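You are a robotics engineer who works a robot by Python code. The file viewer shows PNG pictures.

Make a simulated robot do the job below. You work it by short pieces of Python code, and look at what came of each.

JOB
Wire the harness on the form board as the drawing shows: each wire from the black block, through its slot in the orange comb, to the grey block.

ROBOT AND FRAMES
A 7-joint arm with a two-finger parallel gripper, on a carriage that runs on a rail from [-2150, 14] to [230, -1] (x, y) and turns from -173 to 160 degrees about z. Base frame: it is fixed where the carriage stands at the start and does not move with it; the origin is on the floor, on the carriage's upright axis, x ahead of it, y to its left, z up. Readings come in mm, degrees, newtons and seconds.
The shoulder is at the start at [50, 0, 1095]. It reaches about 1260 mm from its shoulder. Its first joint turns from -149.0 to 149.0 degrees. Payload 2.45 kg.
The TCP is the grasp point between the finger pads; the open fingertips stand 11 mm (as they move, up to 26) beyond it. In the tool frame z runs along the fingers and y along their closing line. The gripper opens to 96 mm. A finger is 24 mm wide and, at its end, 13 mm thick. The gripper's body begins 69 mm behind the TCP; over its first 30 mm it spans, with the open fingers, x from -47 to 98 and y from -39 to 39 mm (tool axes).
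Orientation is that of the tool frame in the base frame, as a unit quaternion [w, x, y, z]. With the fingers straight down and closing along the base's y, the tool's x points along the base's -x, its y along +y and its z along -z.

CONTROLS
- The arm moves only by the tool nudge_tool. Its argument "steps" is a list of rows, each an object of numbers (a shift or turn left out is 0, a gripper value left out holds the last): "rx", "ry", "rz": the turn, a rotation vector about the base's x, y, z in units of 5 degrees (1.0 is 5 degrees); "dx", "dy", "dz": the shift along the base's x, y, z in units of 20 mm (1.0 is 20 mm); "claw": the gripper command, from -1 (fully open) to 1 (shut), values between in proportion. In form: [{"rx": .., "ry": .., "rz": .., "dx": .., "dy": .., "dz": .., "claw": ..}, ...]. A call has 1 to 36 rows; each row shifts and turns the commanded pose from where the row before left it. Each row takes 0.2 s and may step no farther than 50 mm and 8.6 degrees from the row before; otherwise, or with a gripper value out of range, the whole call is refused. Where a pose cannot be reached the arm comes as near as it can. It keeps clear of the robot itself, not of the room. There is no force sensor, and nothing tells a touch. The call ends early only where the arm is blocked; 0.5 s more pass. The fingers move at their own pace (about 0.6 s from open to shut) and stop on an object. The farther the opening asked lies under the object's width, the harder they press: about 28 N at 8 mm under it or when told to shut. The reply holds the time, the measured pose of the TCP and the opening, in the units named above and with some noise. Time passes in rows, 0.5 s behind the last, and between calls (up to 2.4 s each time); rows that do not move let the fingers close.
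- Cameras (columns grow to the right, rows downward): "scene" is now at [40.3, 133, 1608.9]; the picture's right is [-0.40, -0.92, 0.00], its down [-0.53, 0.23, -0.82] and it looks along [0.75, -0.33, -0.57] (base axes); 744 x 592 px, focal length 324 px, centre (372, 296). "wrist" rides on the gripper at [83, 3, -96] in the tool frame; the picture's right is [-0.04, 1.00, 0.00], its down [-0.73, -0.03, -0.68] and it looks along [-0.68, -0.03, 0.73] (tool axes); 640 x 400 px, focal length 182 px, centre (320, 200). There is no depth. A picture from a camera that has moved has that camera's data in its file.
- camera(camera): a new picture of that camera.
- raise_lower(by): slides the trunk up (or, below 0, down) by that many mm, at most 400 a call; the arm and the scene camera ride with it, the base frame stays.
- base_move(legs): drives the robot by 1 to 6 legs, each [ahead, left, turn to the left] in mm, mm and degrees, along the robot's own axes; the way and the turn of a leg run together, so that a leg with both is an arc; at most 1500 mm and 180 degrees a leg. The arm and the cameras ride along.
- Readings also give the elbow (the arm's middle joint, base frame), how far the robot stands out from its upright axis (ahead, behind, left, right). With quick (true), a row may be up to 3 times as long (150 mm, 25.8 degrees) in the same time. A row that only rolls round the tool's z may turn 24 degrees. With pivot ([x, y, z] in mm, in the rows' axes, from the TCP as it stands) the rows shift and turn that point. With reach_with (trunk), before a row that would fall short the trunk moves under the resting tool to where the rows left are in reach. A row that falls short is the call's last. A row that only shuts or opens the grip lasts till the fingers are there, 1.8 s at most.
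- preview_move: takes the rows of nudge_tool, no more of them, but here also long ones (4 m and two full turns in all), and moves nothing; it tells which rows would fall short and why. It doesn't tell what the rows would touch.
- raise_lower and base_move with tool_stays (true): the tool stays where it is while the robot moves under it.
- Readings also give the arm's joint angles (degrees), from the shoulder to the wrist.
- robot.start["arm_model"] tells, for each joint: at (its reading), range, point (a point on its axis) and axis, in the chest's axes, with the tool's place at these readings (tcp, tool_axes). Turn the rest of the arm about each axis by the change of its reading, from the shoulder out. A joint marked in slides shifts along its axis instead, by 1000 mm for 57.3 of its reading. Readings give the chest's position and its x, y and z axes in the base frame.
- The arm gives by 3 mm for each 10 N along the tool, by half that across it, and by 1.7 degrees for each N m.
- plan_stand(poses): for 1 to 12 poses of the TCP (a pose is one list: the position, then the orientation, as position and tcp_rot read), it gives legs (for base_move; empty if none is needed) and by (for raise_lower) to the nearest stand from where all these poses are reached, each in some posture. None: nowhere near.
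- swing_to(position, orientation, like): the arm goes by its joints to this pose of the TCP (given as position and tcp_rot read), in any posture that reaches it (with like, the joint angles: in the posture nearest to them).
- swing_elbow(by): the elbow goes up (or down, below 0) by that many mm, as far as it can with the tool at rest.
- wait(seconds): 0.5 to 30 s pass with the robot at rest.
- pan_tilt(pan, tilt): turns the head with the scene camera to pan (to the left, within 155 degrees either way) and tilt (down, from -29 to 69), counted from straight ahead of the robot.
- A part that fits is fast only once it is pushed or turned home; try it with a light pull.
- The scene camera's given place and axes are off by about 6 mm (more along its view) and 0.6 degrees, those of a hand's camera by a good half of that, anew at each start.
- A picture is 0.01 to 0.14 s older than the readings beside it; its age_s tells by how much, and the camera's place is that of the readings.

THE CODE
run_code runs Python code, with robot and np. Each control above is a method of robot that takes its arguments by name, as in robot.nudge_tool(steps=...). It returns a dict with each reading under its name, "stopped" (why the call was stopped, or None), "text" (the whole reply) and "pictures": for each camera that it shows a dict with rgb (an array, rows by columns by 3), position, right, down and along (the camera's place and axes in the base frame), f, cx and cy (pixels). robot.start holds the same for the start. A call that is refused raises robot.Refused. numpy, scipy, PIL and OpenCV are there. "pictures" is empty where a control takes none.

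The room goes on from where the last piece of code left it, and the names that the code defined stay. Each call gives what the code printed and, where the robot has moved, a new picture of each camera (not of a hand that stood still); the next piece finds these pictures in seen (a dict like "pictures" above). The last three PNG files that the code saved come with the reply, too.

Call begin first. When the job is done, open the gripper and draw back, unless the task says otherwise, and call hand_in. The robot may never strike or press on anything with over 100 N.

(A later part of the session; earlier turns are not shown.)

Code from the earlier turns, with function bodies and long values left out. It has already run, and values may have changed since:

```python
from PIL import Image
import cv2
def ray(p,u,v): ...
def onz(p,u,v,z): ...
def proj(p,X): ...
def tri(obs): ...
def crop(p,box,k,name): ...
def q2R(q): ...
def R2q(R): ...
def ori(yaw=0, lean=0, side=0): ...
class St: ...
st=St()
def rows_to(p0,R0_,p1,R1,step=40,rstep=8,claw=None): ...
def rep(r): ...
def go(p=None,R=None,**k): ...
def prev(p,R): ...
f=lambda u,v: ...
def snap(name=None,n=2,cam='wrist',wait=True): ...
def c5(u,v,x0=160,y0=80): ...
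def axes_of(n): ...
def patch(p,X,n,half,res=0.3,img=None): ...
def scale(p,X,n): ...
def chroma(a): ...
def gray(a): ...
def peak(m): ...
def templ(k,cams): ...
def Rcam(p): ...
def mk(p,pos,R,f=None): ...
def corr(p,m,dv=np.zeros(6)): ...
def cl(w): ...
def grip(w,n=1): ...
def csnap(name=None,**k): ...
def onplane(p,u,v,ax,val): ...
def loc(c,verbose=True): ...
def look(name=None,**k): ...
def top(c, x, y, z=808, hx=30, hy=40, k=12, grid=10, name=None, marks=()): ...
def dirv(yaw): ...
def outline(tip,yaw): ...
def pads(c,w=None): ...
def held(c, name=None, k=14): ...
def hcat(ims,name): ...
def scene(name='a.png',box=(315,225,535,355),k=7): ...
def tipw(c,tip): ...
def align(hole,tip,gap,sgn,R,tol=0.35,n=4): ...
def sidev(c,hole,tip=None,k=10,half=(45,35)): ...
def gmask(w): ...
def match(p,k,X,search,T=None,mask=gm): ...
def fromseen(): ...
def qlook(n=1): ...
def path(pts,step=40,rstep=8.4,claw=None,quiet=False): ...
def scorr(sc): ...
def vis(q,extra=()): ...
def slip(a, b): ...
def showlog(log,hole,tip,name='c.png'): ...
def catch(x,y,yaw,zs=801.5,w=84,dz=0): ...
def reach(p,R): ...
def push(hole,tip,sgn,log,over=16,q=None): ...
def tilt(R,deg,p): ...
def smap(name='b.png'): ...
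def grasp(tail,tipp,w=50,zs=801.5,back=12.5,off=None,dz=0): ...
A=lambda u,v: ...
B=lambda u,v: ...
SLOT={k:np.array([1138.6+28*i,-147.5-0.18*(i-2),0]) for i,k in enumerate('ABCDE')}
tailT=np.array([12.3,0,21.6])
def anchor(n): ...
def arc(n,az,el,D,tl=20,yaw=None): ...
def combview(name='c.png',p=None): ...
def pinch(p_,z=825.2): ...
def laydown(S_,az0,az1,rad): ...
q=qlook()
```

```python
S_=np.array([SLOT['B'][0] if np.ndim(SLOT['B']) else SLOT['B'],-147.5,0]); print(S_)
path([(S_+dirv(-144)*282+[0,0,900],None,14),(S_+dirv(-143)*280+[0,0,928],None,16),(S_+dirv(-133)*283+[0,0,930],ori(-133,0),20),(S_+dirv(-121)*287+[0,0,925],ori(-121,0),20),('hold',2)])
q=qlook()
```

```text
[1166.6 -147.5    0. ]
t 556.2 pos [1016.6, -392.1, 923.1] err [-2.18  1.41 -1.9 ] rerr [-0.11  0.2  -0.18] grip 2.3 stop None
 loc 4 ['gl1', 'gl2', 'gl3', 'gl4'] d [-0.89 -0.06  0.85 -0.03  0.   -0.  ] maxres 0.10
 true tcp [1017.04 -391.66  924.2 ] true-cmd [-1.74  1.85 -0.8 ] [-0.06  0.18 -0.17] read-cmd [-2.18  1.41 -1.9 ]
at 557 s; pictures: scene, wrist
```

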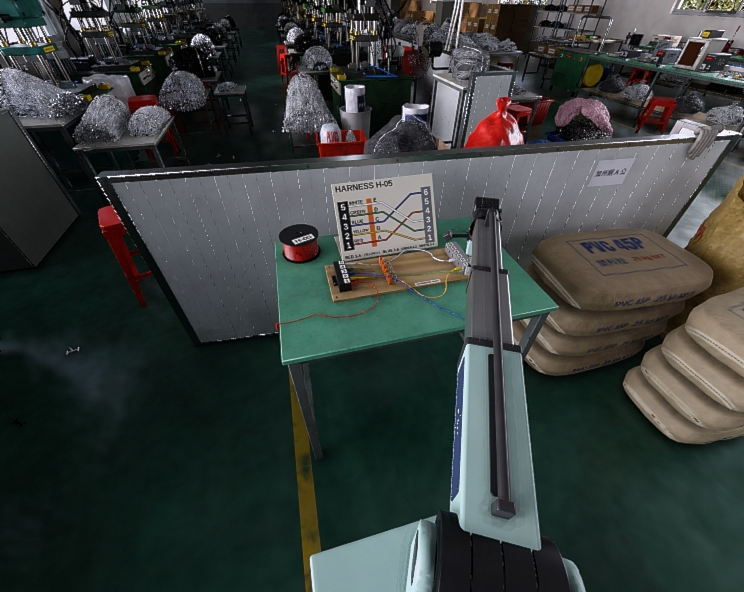

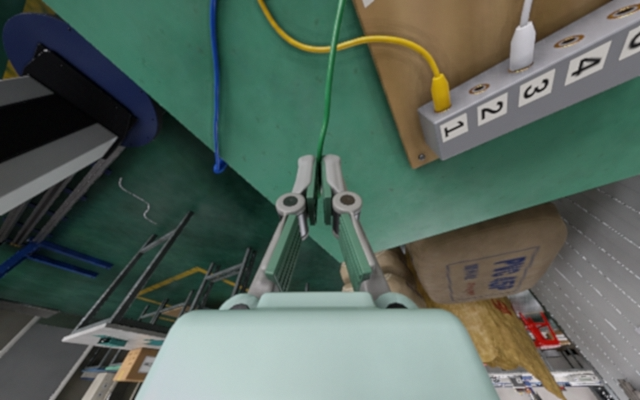

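```python
d_=dirv(-121)
path([(S_+d_*294+[0,0,890],None,14),(S_+d_*292+[0,0,868],None,12),(S_+d_*274+[0,0,832],None,12),('hold',1)])
q=qlook(); crop(q,(200,80,440,240),5,'c.png')
path([('w',20),(st.p+[0,0,22],None,22),('set',84),(st.p+d_*55+[0,0,45],None,30)])
```

```text
t 559.8 pos [1023.6, -381.2, 833.2] err [-1.88  1.16  1.2 ] rerr [-0.11  0.2  -0.18] grip 2.3 stop None
 loc 2 ['gh2', 'gl2'] d [ 0.03 -0.2  -0.44 -0.01  0.04  0.02] maxres 0.19
 true tcp [1023.82 -380.69  833.04] true-cmd [-1.66  1.68  1.04] [-0.09  0.18 -0.12] read-cmd [-1.88  1.16  1.2 ]
t 562.9 pos [996.1, -428.2, 878.5] err [-1.05  1.31  1.5 ] rerr [ 0.04  0.16 -0.18] grip 84.2 stop None
at 563 s; pictures: scene, wrist, c.png
```

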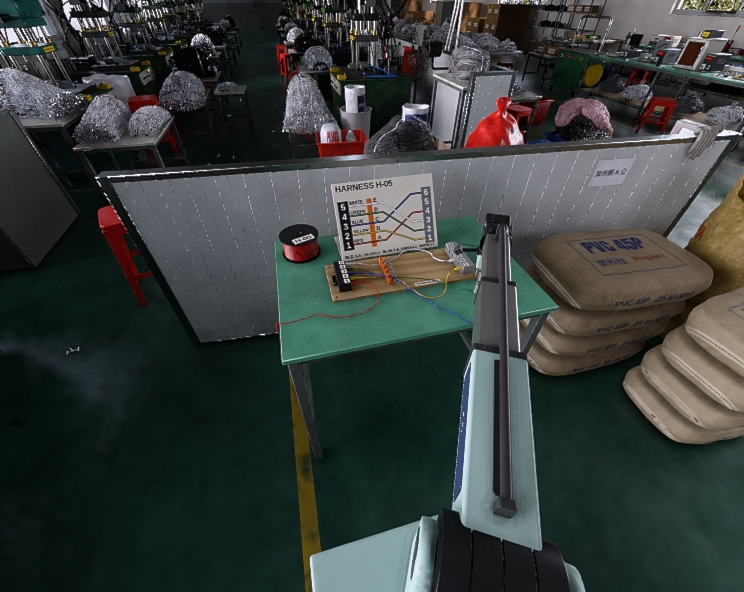

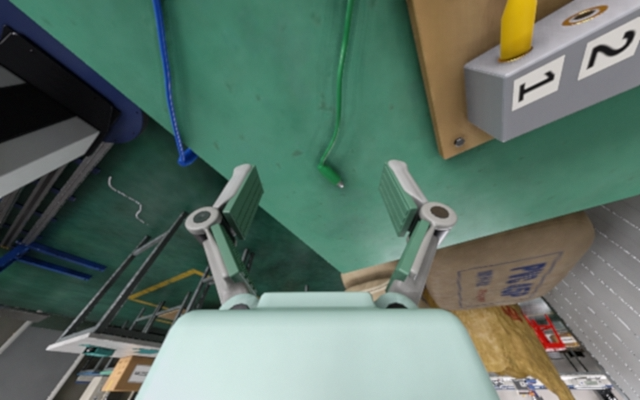

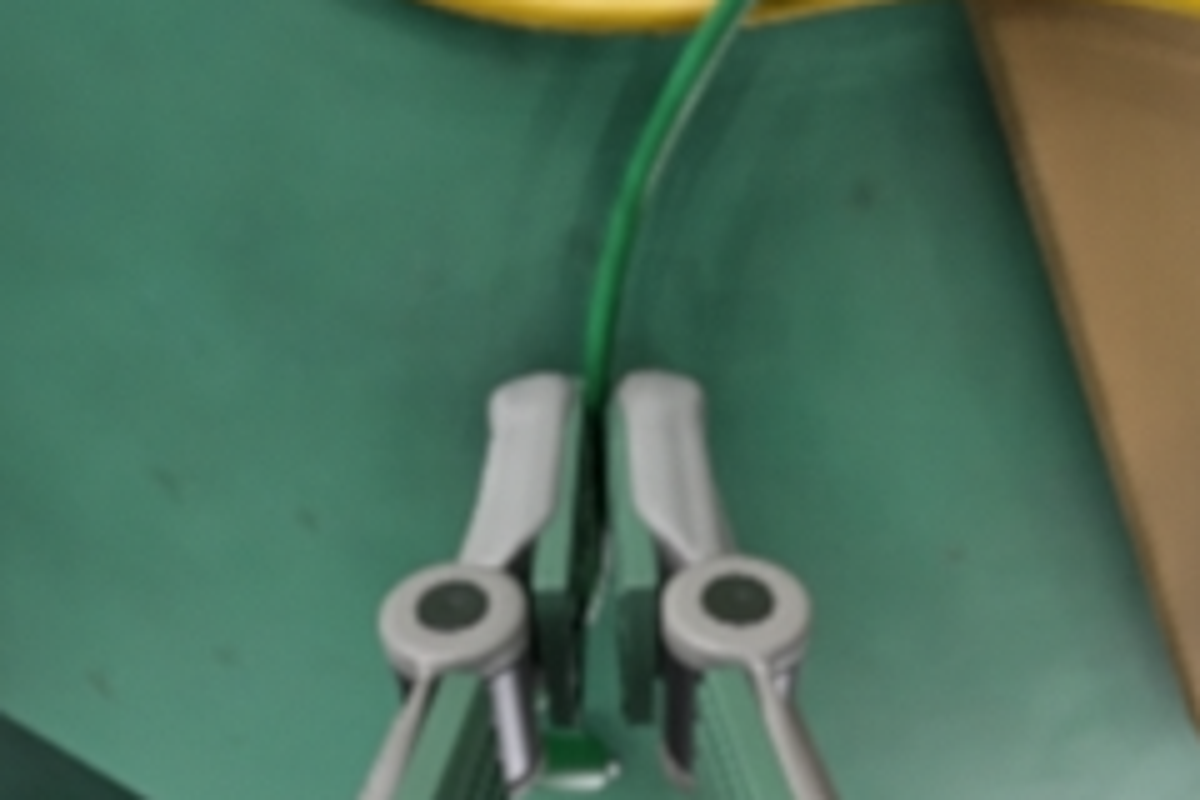

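```python
q0=loc(fromseen()); q=qlook()
hcat([top(q0,985,-455,807.5,hx=50,hy=50,k=9),top(q,985,-455,807.5,hx=50,hy=50,k=9)],'a.png')
```

```text
loc 2 ['gh2', 'gl2'] d [ 0.29 -0.25  0.23 -0.2   0.06  0.07] maxres 0.61
 true tcp [ 995.06 -426.77  878.5 ] true-cmd [-2.1   2.74  1.5 ] [-0.29  0.15 -0.1 ] read-cmd [-1.05  1.31  1.5 ]
 loc 3 ['gl1', 'gh2', 'gl2'] d [ 0.21 -0.11  0.24 -0.15  0.01  0.01] maxres 0.76
 true tcp [ 994.99 -426.42  878.33] true-cmd [-2.16  3.09  1.33] [-0.25  0.09 -0.16] read-cmd [-1.05  1.31  1.5 ]
top: x=1035-v/9, y=-405-u/9
top: x=1035-v/9, y=-405-u/9
at 567 s; pictures: a.png
```

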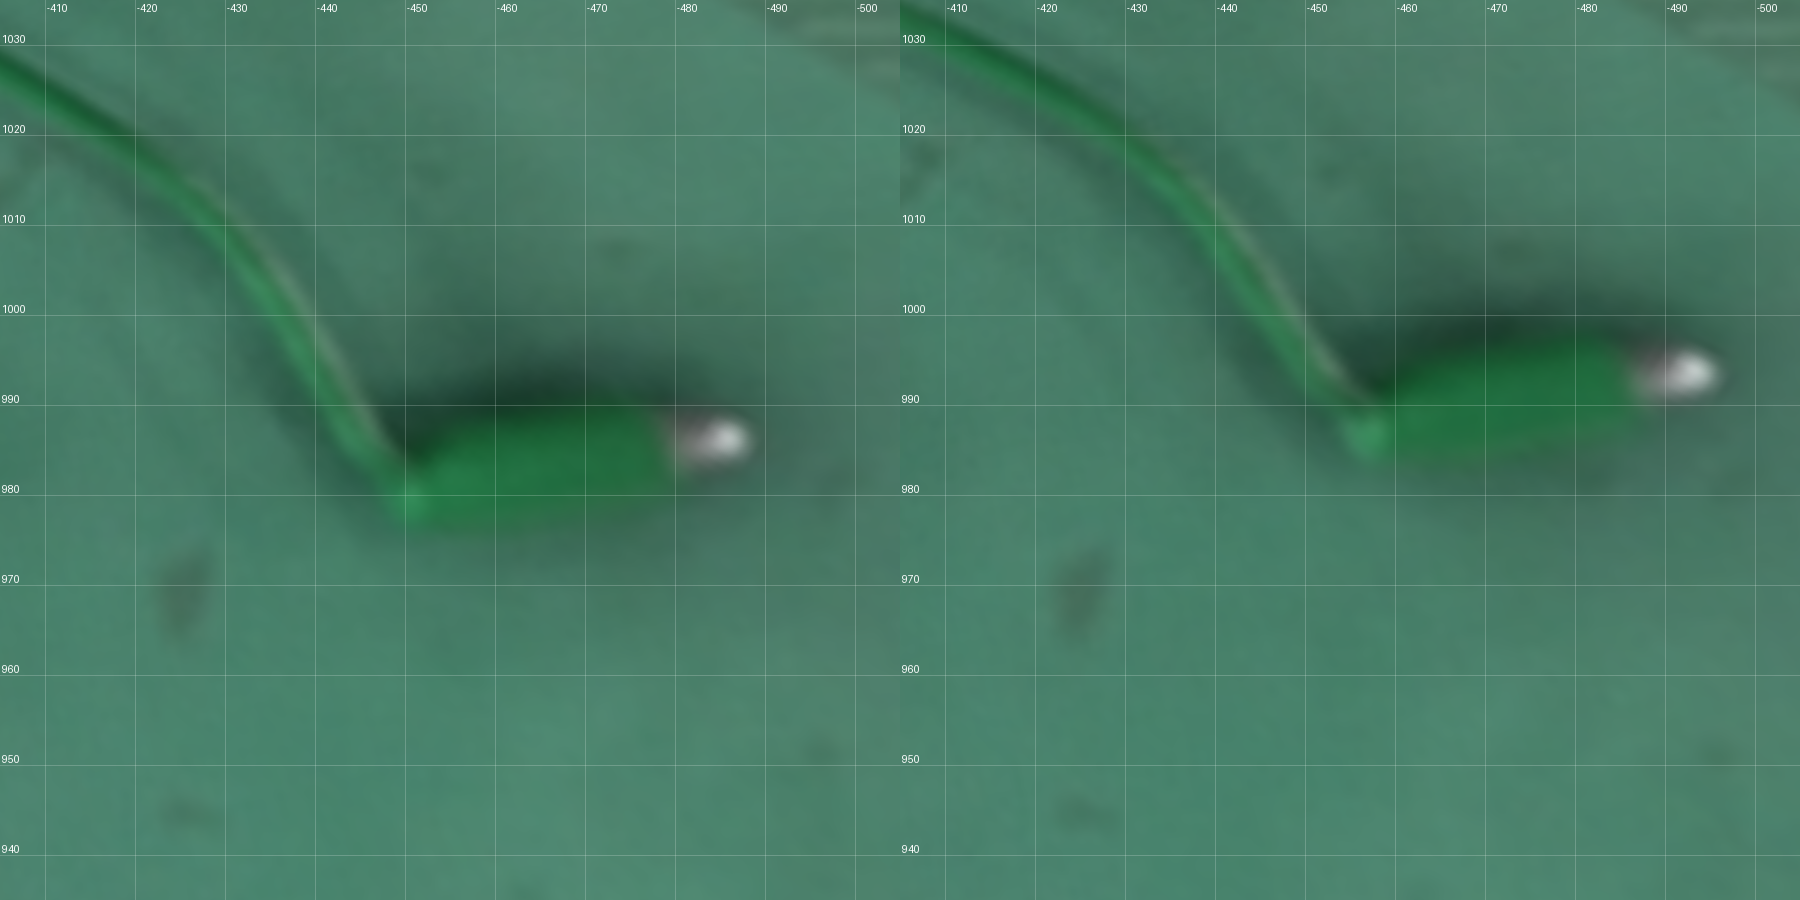

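```python
from scipy import ndimage as ndi
def findplug(c,x,y,col,z=807.5,h=55,k=4):
    xs=x+h-(np.arange(2*h*k)+.5)/k; ys=y+h-(np.arange(2*h*k)+.5)/k
    G=np.stack(np.broadcast_arrays(xs[:,None],ys[None,:],z),-1)
    uv=proj(c,G).astype(np.float32)-0.5
    a=cv2.remap(c['rgb'],uv[...,0].copy(),uv[...,1].copy(),cv2.INTER_CUBIC).astype(float)
    a=ndi.gaussian_filter(a,(2,2,0)); r_,g_,b_=a[...,0],a[...,1],a[...,2]; s=a.sum(-1)+1
    m={'g':(g_/s>0.50)&(g_>70),'b':(b_/s>0.48),'r':(r_/s>0.5)}[col]
    ker=cv2.getStructuringElement(cv2.MORPH_ELLIPSE,(int(7.5*k)|1,)*2)
    mo=cv2.morphologyEx(m.astype(np.uint8),cv2.MORPH_OPEN,ker)
    lab,n=ndi.label(mo)
    if n==0: return None,a,m
    i=1+np.argmax(ndi.sum(mo,lab,range(1,n+1))); P=G[lab==i][:,:2]; cen=P.mean(0)
    w_,v=np.linalg.eigh(np.cov(P.T)); d=v[:,1]
    return (cen,d,np.sqrt(w_)),a,m
for c_ in (q0,q):
    o,a,m=findplug(c_,985,-465,'g'); print(o)
hcat([Image.fromarray(a.astype(np.uint8)),Image.fromarray((m*255).astype(np.uint8)).convert('RGB')],'a.png')
```

```text
(array([ 983.85, -463.7 ]), array([-0.17,  0.98]), array([2.84, 7.1 ]))
(array([ 991.39, -471.16]), array([-0.16,  0.99]), array([2.72, 6.85]))
at 567 s; pictures: a.png
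```

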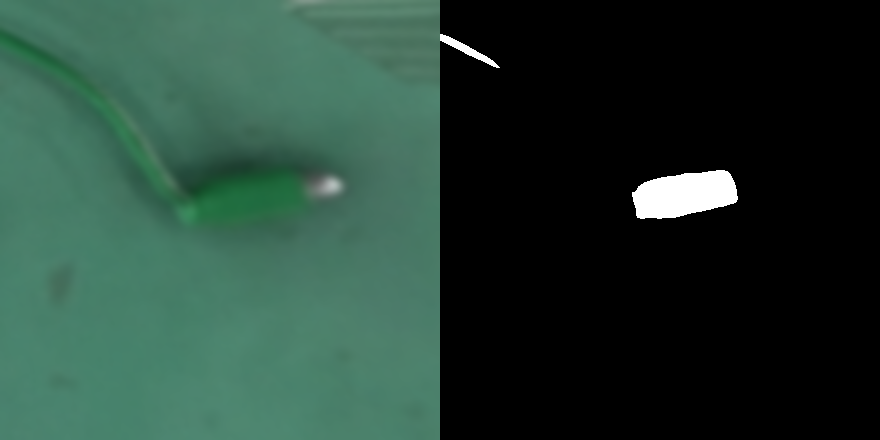

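```python
path([([995,-462,870],ori(-84,0),30)])
qa=qlook(); oa,_,_=findplug(qa,995,-475,'g'); print(oa)
q=qlook(); o,a,m=findplug(q,995,-475,'g'); print(o)
cen,d,sd=o
if d@dirv(-85)[:2]<0: d=-d
assert 5<sd[1]<9 and d@dirv(-85)[:2]>0.8
tail=cen-14.5*d
grasp(tail,tail+39*d,w=64)
path([(st.p+[2,4,22],None,12),('hold',1)])
q=qlook(); vis(q)
```

```text
t 571.1 pos [994.4, -461.0, 870.4] err [-0.6  1.   0.4] rerr [0.16 0.01 0.  ] grip 84.2 stop None
 loc 3 ['gl2', 'gl3', 'gl4'] d [-0.85  0.25 -0.05  0.01 -0.02  0.27] maxres 0.52
 true tcp [ 993.69 -461.3   871.24] true-cmd [-1.31  0.7   1.24] [-0.04  0.    0.17] read-cmd [-0.6  1.   0.4]
(array([ 992.99, -472.55]), array([-0.22,  0.98]), array([2.59, 7.16]))
 loc 4 ['gl1', 'gl2', 'gl3', 'gl4'] d [-0.13  0.47 -0.53  0.02 -0.04  0.11] maxres 0.45
 true tcp [ 994.31 -460.97  870.74] true-cmd [-0.69  1.03  0.74] [-0.03 -0.02 -0.01] read-cmd [-0.6  1.   0.4]
(array([ 992.66, -470.83]), array([-0.23,  0.97]), array([2.59, 7.12]))
len 38.99999999999999 yaw -76.77754122779984 at [ 992.2  -468.88] off [-0.48  0.72  0.52]
t 575.0 pos [992.8, -468.4, 829.2] err [0.12 1.2  0.52] rerr [0.07 0.09 0.1 ] grip 11.4 stop None
t 575.9 pos [993.4, -464.7, 850.8] err [-1.28  0.9   0.12] rerr [-0.09  0.07  0.1 ] grip 11.4 stop None
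 loc 4 ['gl1', 'gl2', 'gl3', 'gl4'] d [-0.17 -1.53 -0.95 -0.02  0.02  0.01] maxres 0.42
 true tcp [ 993.82 -464.37  850.51] true-cmd [-0.87  1.23 -0.18] [-0.04  0.1  -0.04] read-cmd [-1.28  0.9   0.12]
at 576 s; pictures: scene, wrist, a.png
```

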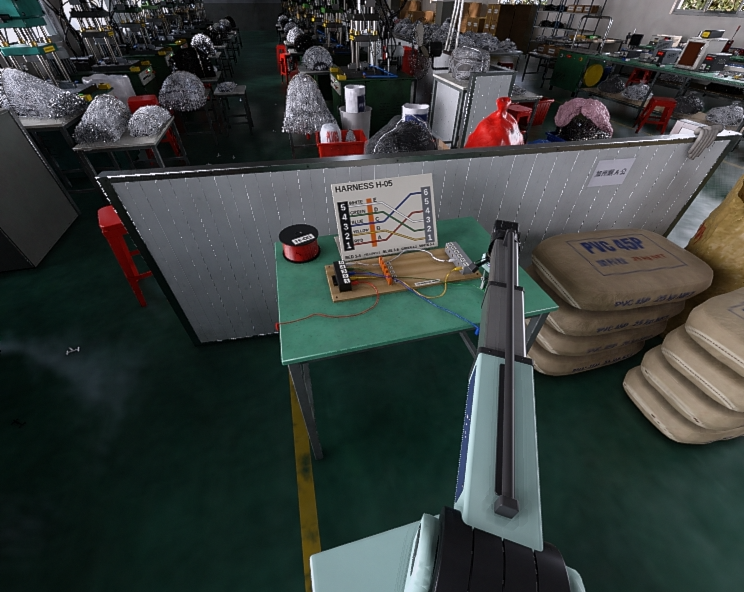

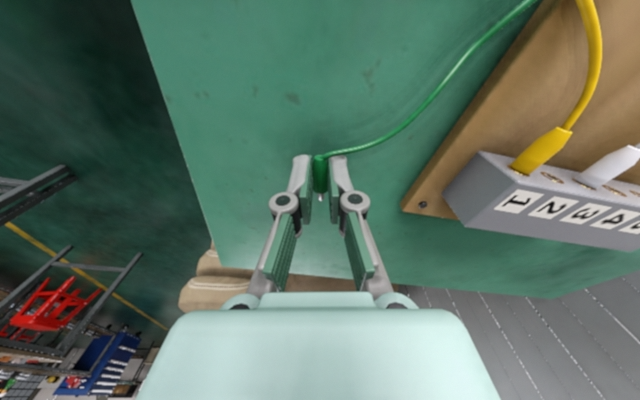

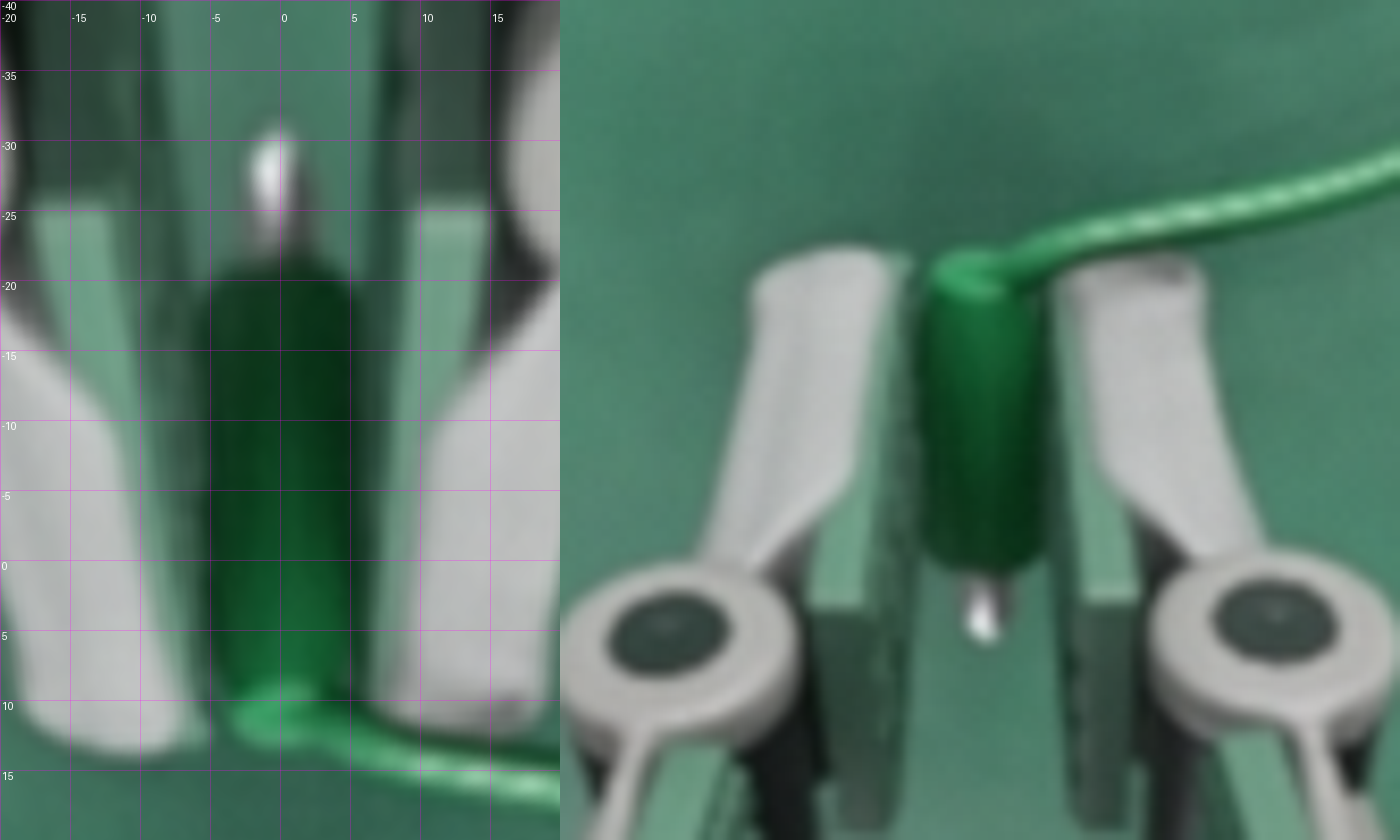

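```python
T=st.p+st.R.apply([11.3,0,0]); print(T)
R=ori(-128,0); p0=np.array([T[0]-3,T[1]-4,851])-R.apply([11.3,0,0])
path([(p0,R,20),('hold',1)])
q1=qlook()
p0[2]=828.6
path([(p0+[0,0,4],None,10),(p0,None,4),('hold',1),('w',16.5),('hold',2),('w',0),('hold',1),(p0+[2,3,22],None,12),('hold',1)])
q=qlook()
hcat([held(q1),held(q)],'a.png')
```

```text
[ 992.1  -454.6   850.68]
t 577.8 pos [980.8, -467.1, 852.3] err [-1.34  0.4   1.3 ] rerr [0.1  0.05 0.1 ] grip 11.4 stop None
 loc: no features
 true tcp [ 981.16 -465.6   851.02] true-cmd [-0.99  1.9   0.02] [ 0.08  0.09 -0.03] read-cmd [-1.34  0.4   1.3 ]
t 581.0 pos [983.3, -463.5, 850.4] err [-0.84  1.   -0.2 ] rerr [0.1  0.05 0.1 ] grip 10.9 stop None
 loc: no features
 true tcp [ 984.29 -463.07  849.97] true-cmd [ 0.15  1.44 -0.63] [0.04 0.19 0.07] read-cmd [-0.84  1.   -0.2 ]
at 581 s; pictures: scene, wrist, a.png
```

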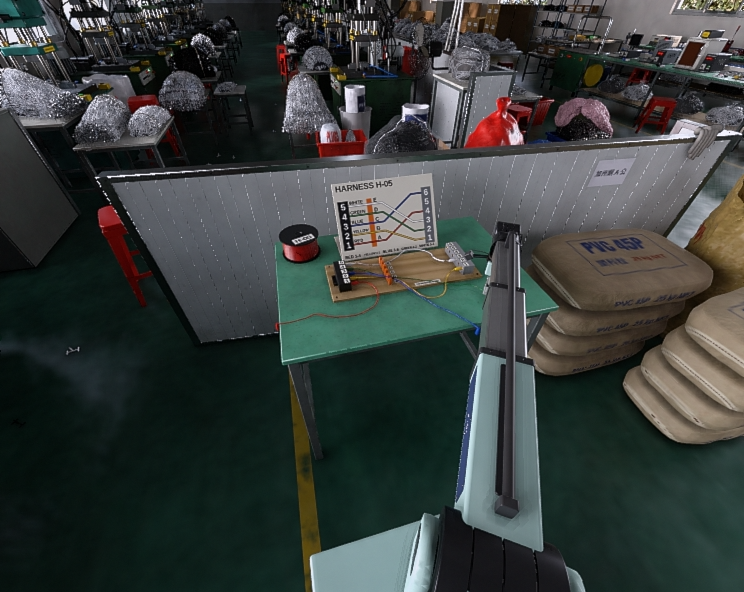

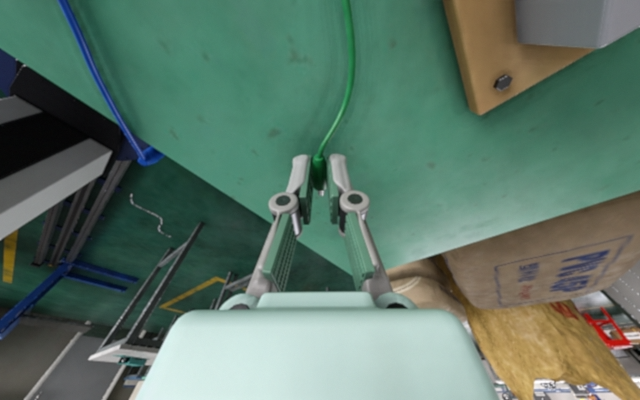

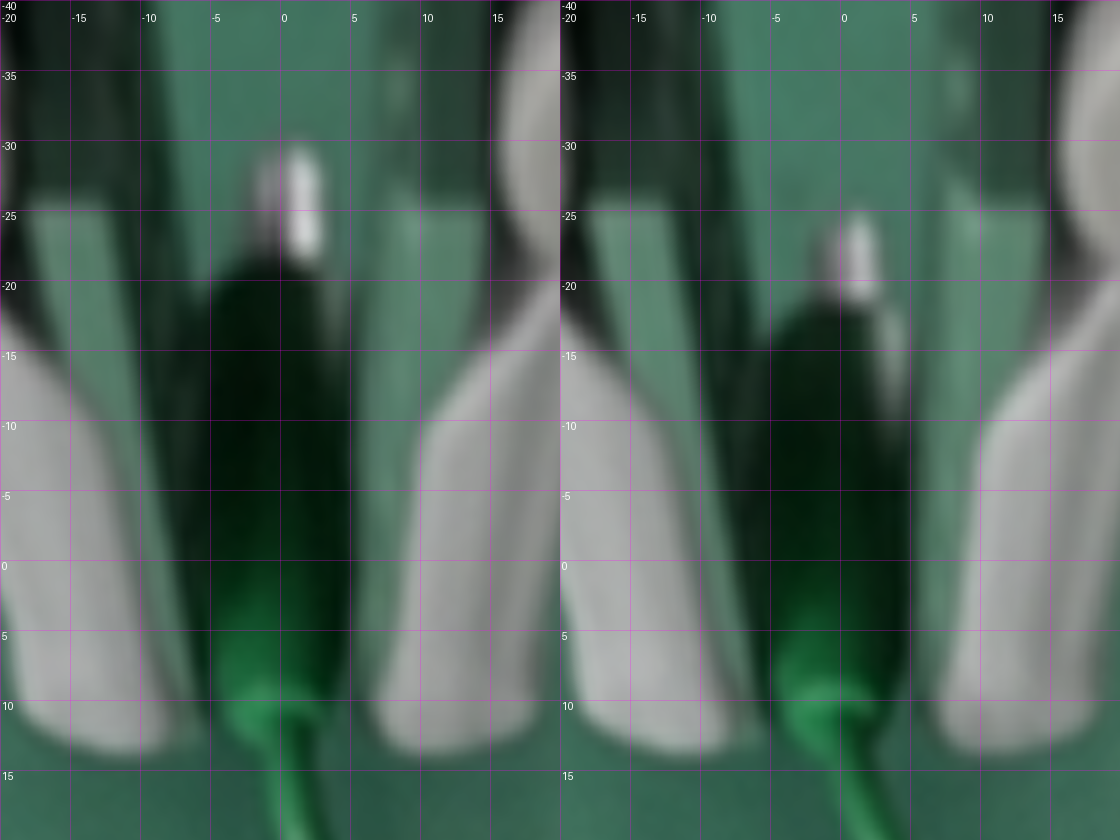

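```python
p0=st.p.copy(); p0[2]=828.8
p1=p0-dirv(-128)*3
path([(p0+[0,0,4],None,10),(p0,None,4),('hold',1),('w',16.5),(p1,None,4),('hold',2)])
q1=qlook()
path([('w',0),('hold',1),(p1+[1,1,22],None,12),('hold',1)])
q=qlook()
hcat([held(q1),held(q)],'a.png')
```

```text
t 582.9 pos [985.6, -461.6, 827.3] err [-0.39  0.54 -1.5 ] rerr [0.16 0.2  0.1 ] grip 16.0 stop None
 loc: no features
 true tcp [ 986.19 -460.17  828.94] true-cmd [0.2  1.97 0.14] [0.13 0.16 0.02] read-cmd [-0.39  0.54 -1.5 ]
t 584.9 pos [984.4, -459.5, 850.1] err [-2.59  1.64 -0.7 ] rerr [0.16 0.2  0.1 ] grip 11.6 stop None
 loc: no features
 true tcp [ 986.   -459.07  850.88] true-cmd [-0.99  2.07  0.08] [0.13 0.09 0.02] read-cmd [-2.59  1.64 -0.7 ]
at 585 s; pictures: scene, wrist, a.png
```

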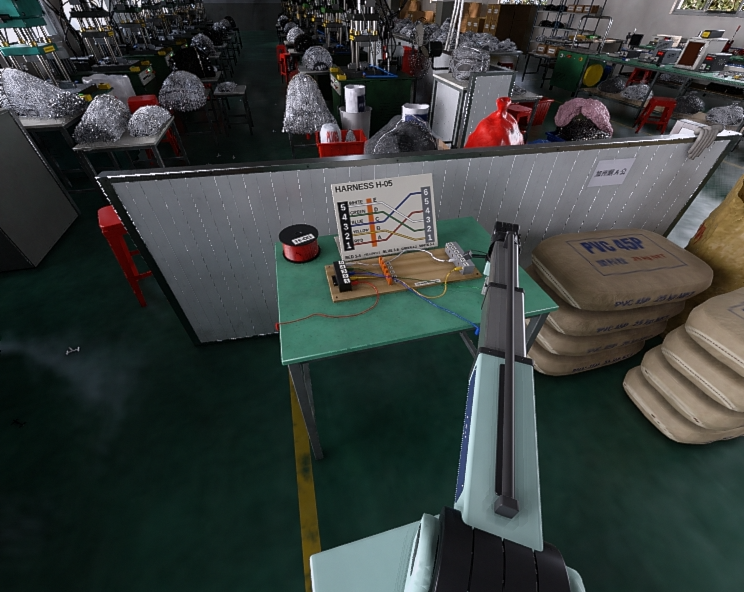

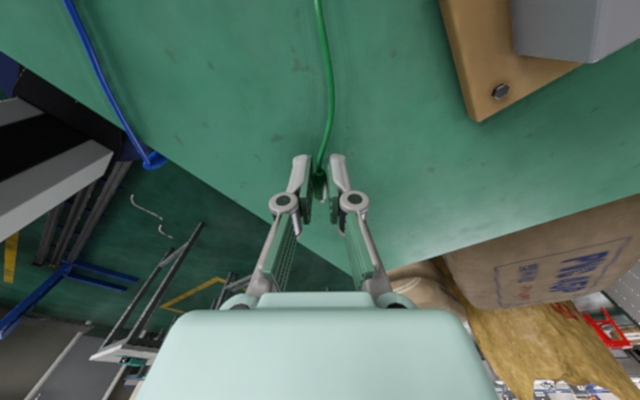

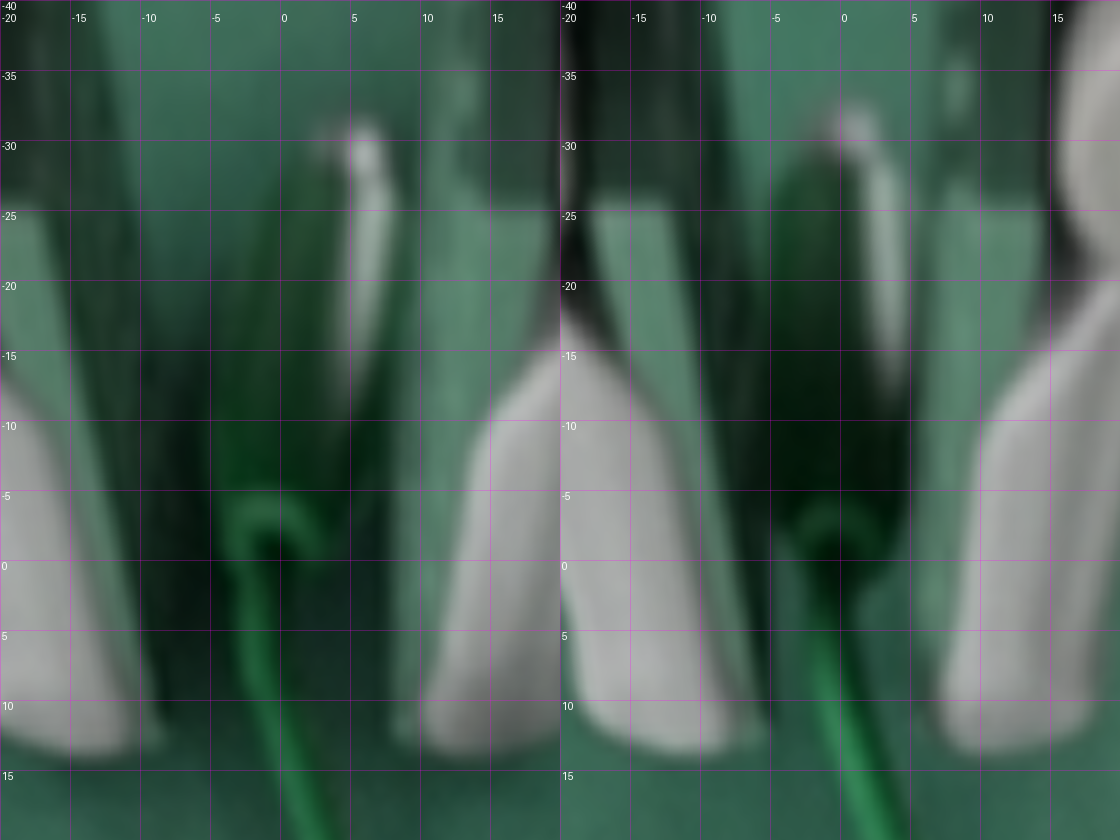

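```python
T=st.p+st.R.apply([0,0,0])
R=ori(-88,0); p0=np.array([990,-458,838.])
path([(p0+[0,0,8],R,20),(p0,None,5),('hold',1),('w',50),(p0+[0,-4,34],None,25),('hold',2)])
qa=qlook(); oa,_,_=findplug(qa,995,-475,'g'); print(oa)
robot.wait(seconds=1)
q=qlook(); o,a,m=findplug(q,995,-475,'g'); print(o)
hcat([top(qa,990,-470,807.5,hx=50,hy=50,k=9),top(q,990,-470,807.5,hx=50,hy=50,k=9)],'a.png')
```

```text
t 588.0 pos [989.3, -461.5, 871.1] err [-0.7  0.5 -0.9] rerr [-0.    0.16 -0.06] grip 50.2 stop None
 loc 3 ['gl1', 'gl2', 'gl3'] d [ 0.18  1.16 -0.49  0.04 -0.01 -0.02] maxres 0.08
 true tcp [ 990.12 -461.    870.04] true-cmd [ 0.12  1.   -1.96] [ 0.    0.11 -0.15] read-cmd [-0.7  0.5 -0.9]
(array([ 967.08, -457.07]), array([0.49, 0.87]), array([2.68, 4.36]))
 loc 2 ['gl2', 'gl3'] d [ 0.01  0.78 -0.19  0.03  0.02  0.09] maxres 0.04
 true tcp [ 990.11 -461.4   870.16] true-cmd [ 0.11  0.6  -1.84] [-0.01  0.16 -0.05] read-cmd [-0.7  0.5 -0.9]
(array([ 966.93, -457.52]), array([0.48, 0.88]), array([2.71, 4.46]))
top: x=1040-v/9, y=-420-u/9
top: x=1040-v/9, y=-420-u/9
at 589 s; pictures: scene, wrist, a.png
```

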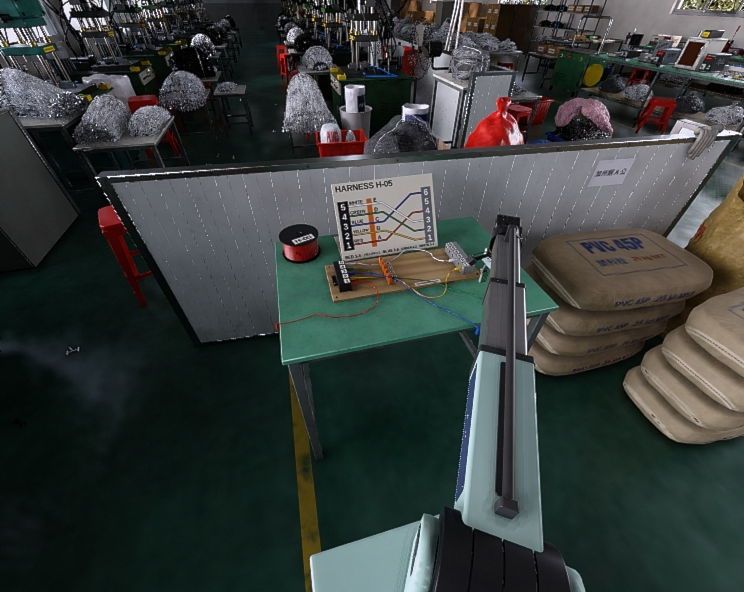

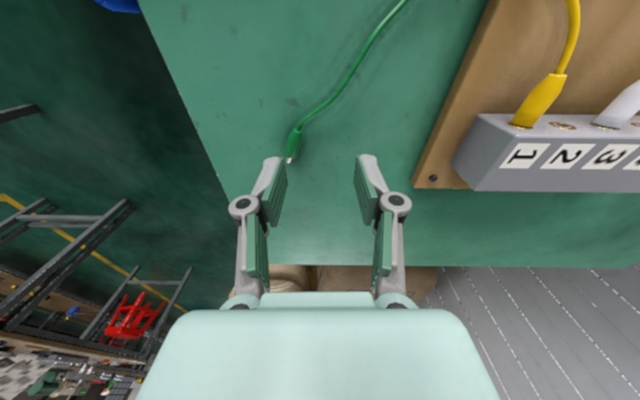

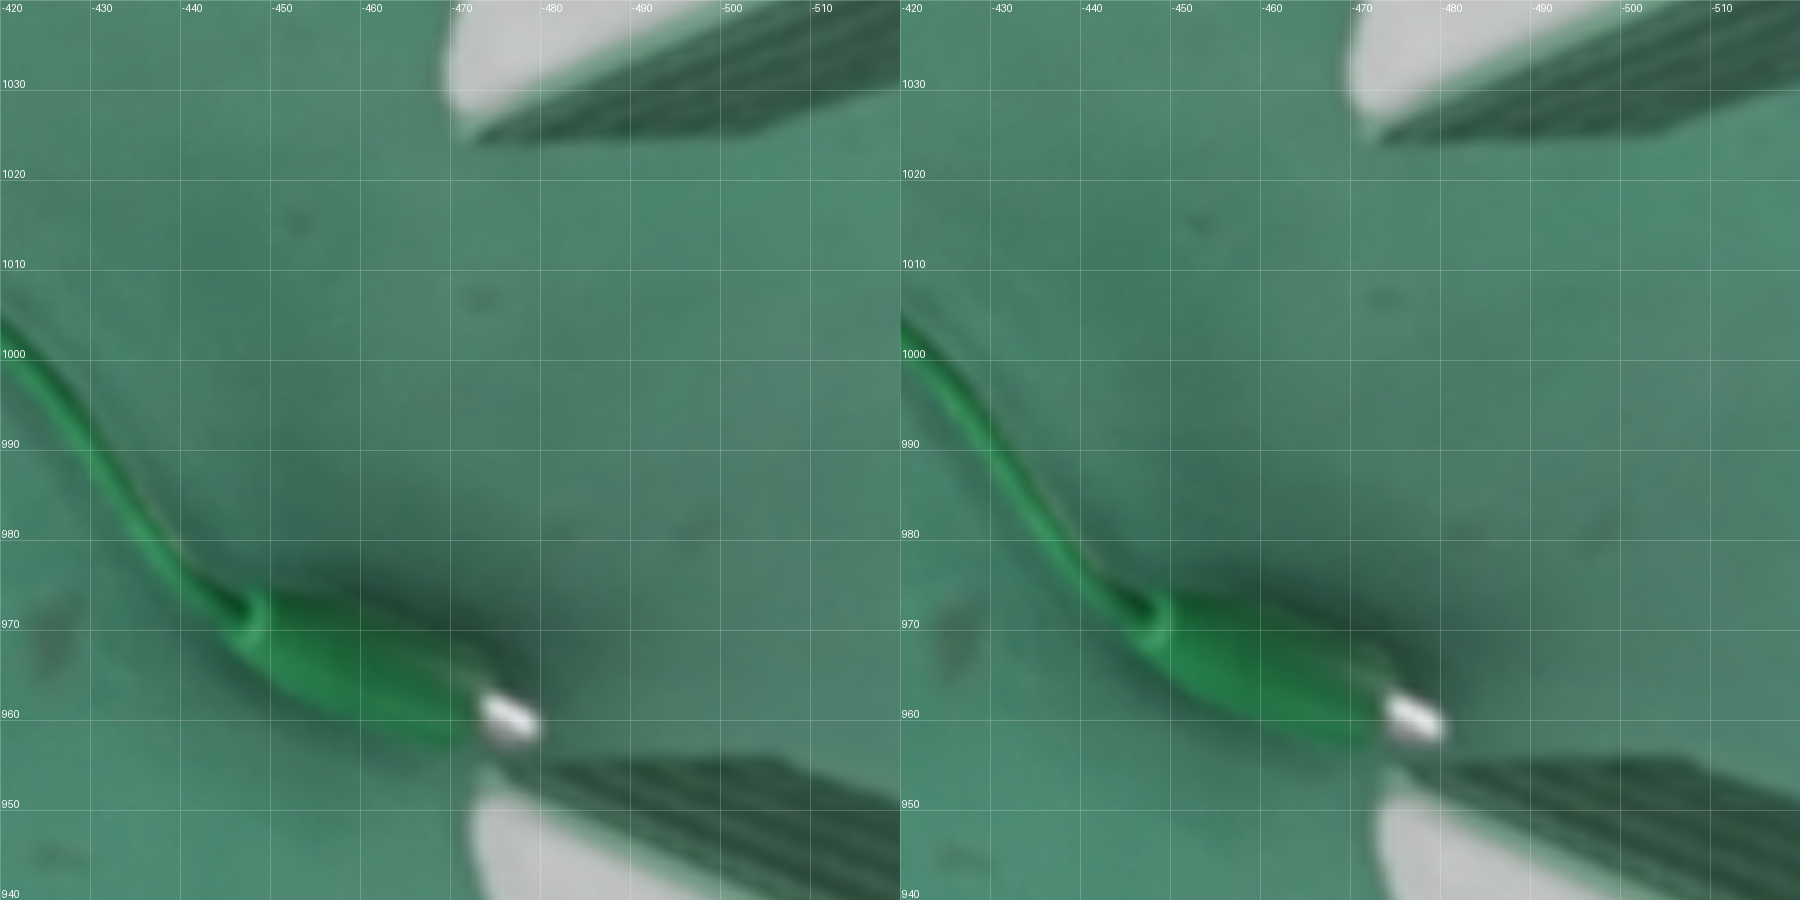

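```python
grasp((972.8,-445.0),(958.5,-480.7),w=60,back=12)
path([(st.p+[3,3,22],None,12),('hold',1)])
q=qlook(); vis(q)
```

```text
len 38.45750901969598 yaw -111.82907523964012 at [ 968.34 -456.14] off [ 0.08  0.42 -1.05]
t 590.9 pos [967.8, -457.2, 829.7] err [-0.46 -0.64 -0.55] rerr [0.   0.   0.07] grip 11.6 stop None
t 591.8 pos [969.3, -453.6, 853.0] err [-1.96 -0.04  0.75] rerr [0.03 0.16 0.07] grip 11.6 stop None
 loc: no features
 true tcp [ 970.09 -453.71  851.97] true-cmd [-1.17 -0.15 -0.28] [0.   0.23 0.01] read-cmd [-1.96 -0.04  0.75]
at 592 s; pictures: scene, wrist, a.png
```

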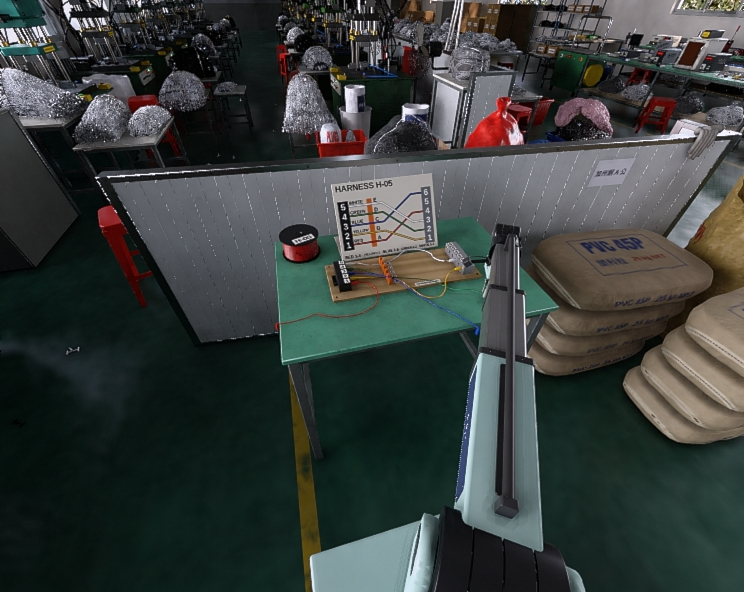

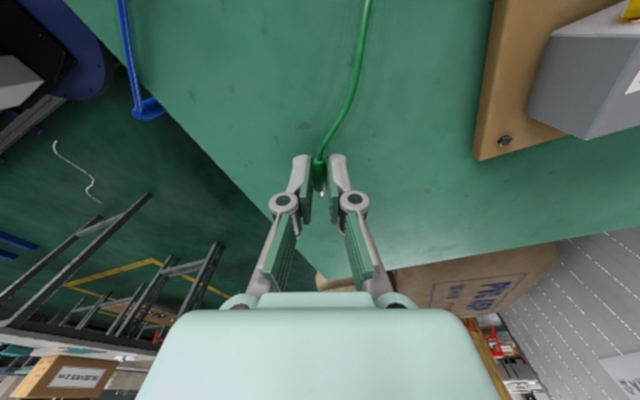

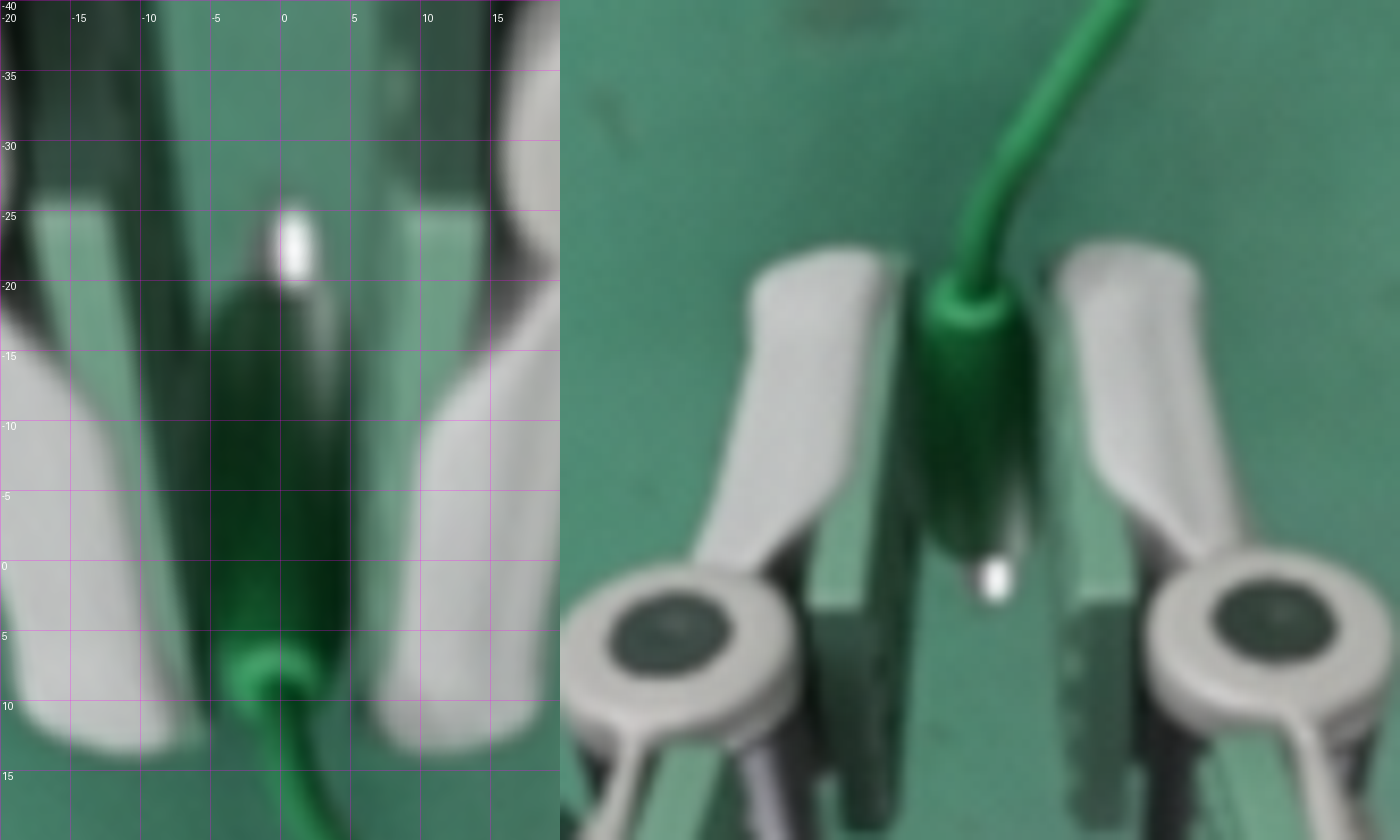

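```python
print(tailT, anchor(4))
tailT=np.array([10.8,0,18.7]); tip=np.array([-27.8,0.3,24.2])
n=4
pts=[(st.p+[4,8,30],None,25),(*arc(n,-120,15,468,5),30),(*arc(n,-116,30,470,10),30),(*arc(n,-108,42,475,16),30),(*arc(n,-98,42,478),30),(*arc(n,-90.4,42,480),30),('hold',2)]+[(*arc(n,-90.4,e,482),s) for e,s in((32,28),(24,22))]
path(pts+[('hold',1)])
```

```text
[12.3  0.  21.6] [1223.51  -31.42  836.67]
t 598.0 pos [1215.3, -479.1, 1051.8] err [ 0.92  0.46 -0.11] rerr [0.21 0.02 0.02] grip 11.6 stop None
at 598 s; pictures: scene, wrist
```

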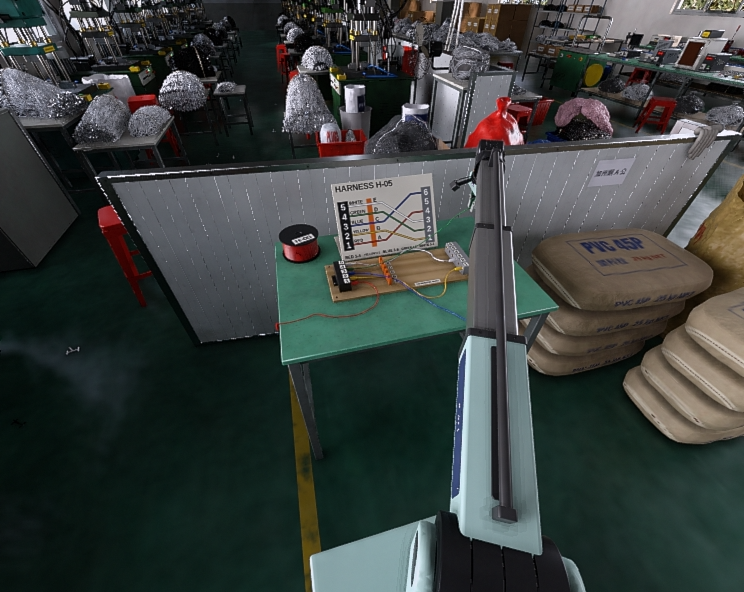

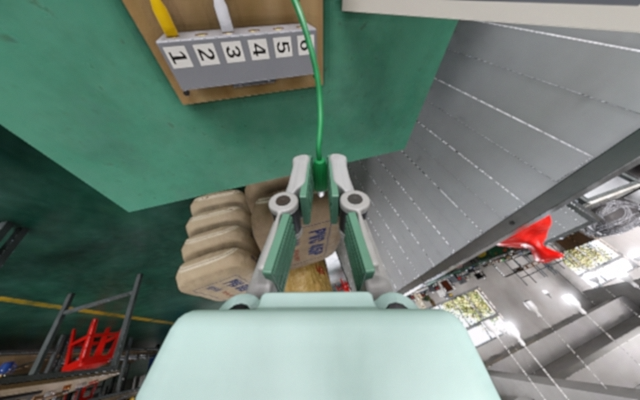

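```python
crop(seen['scene'],(325,195,485,305),10,'c.png')
```

```text
at 598 s; pictures: c.png
```

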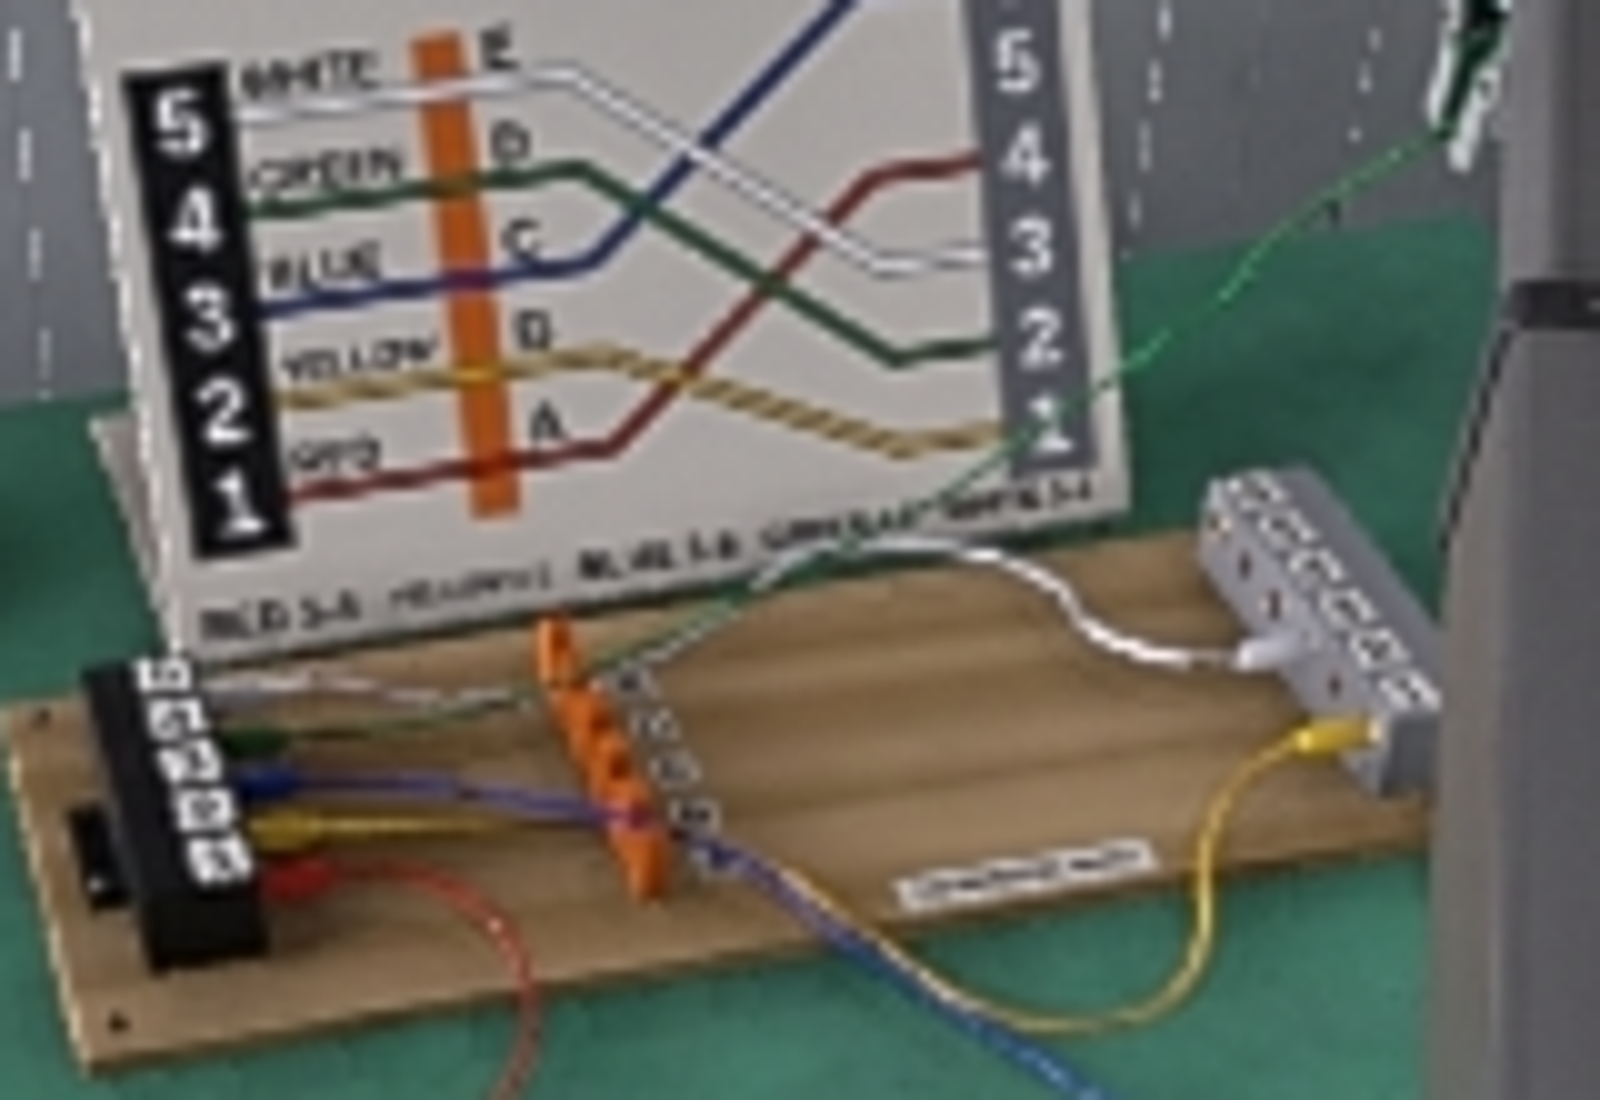

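```python
path([(*arc(n,-90.4,e,483),s) for e,s in((18,17),(12,17),(6,17))]+[('hold',2)])
q=qlook(); vis(q)
```

```text
t 600.4 pos [1212.6, -520.6, 907.3] err [-1.59 -1.22  0.84] rerr [-0.2  -0.11  0.21] grip 11.6 stop None
 loc: no features
 true tcp [1212.82 -519.19  906.33] true-cmd [-1.37  0.19 -0.14] [-0.09  0.05  0.01] read-cmd [-1.59 -1.22  0.84]
at 600 s; pictures: scene, wrist, a.png
```

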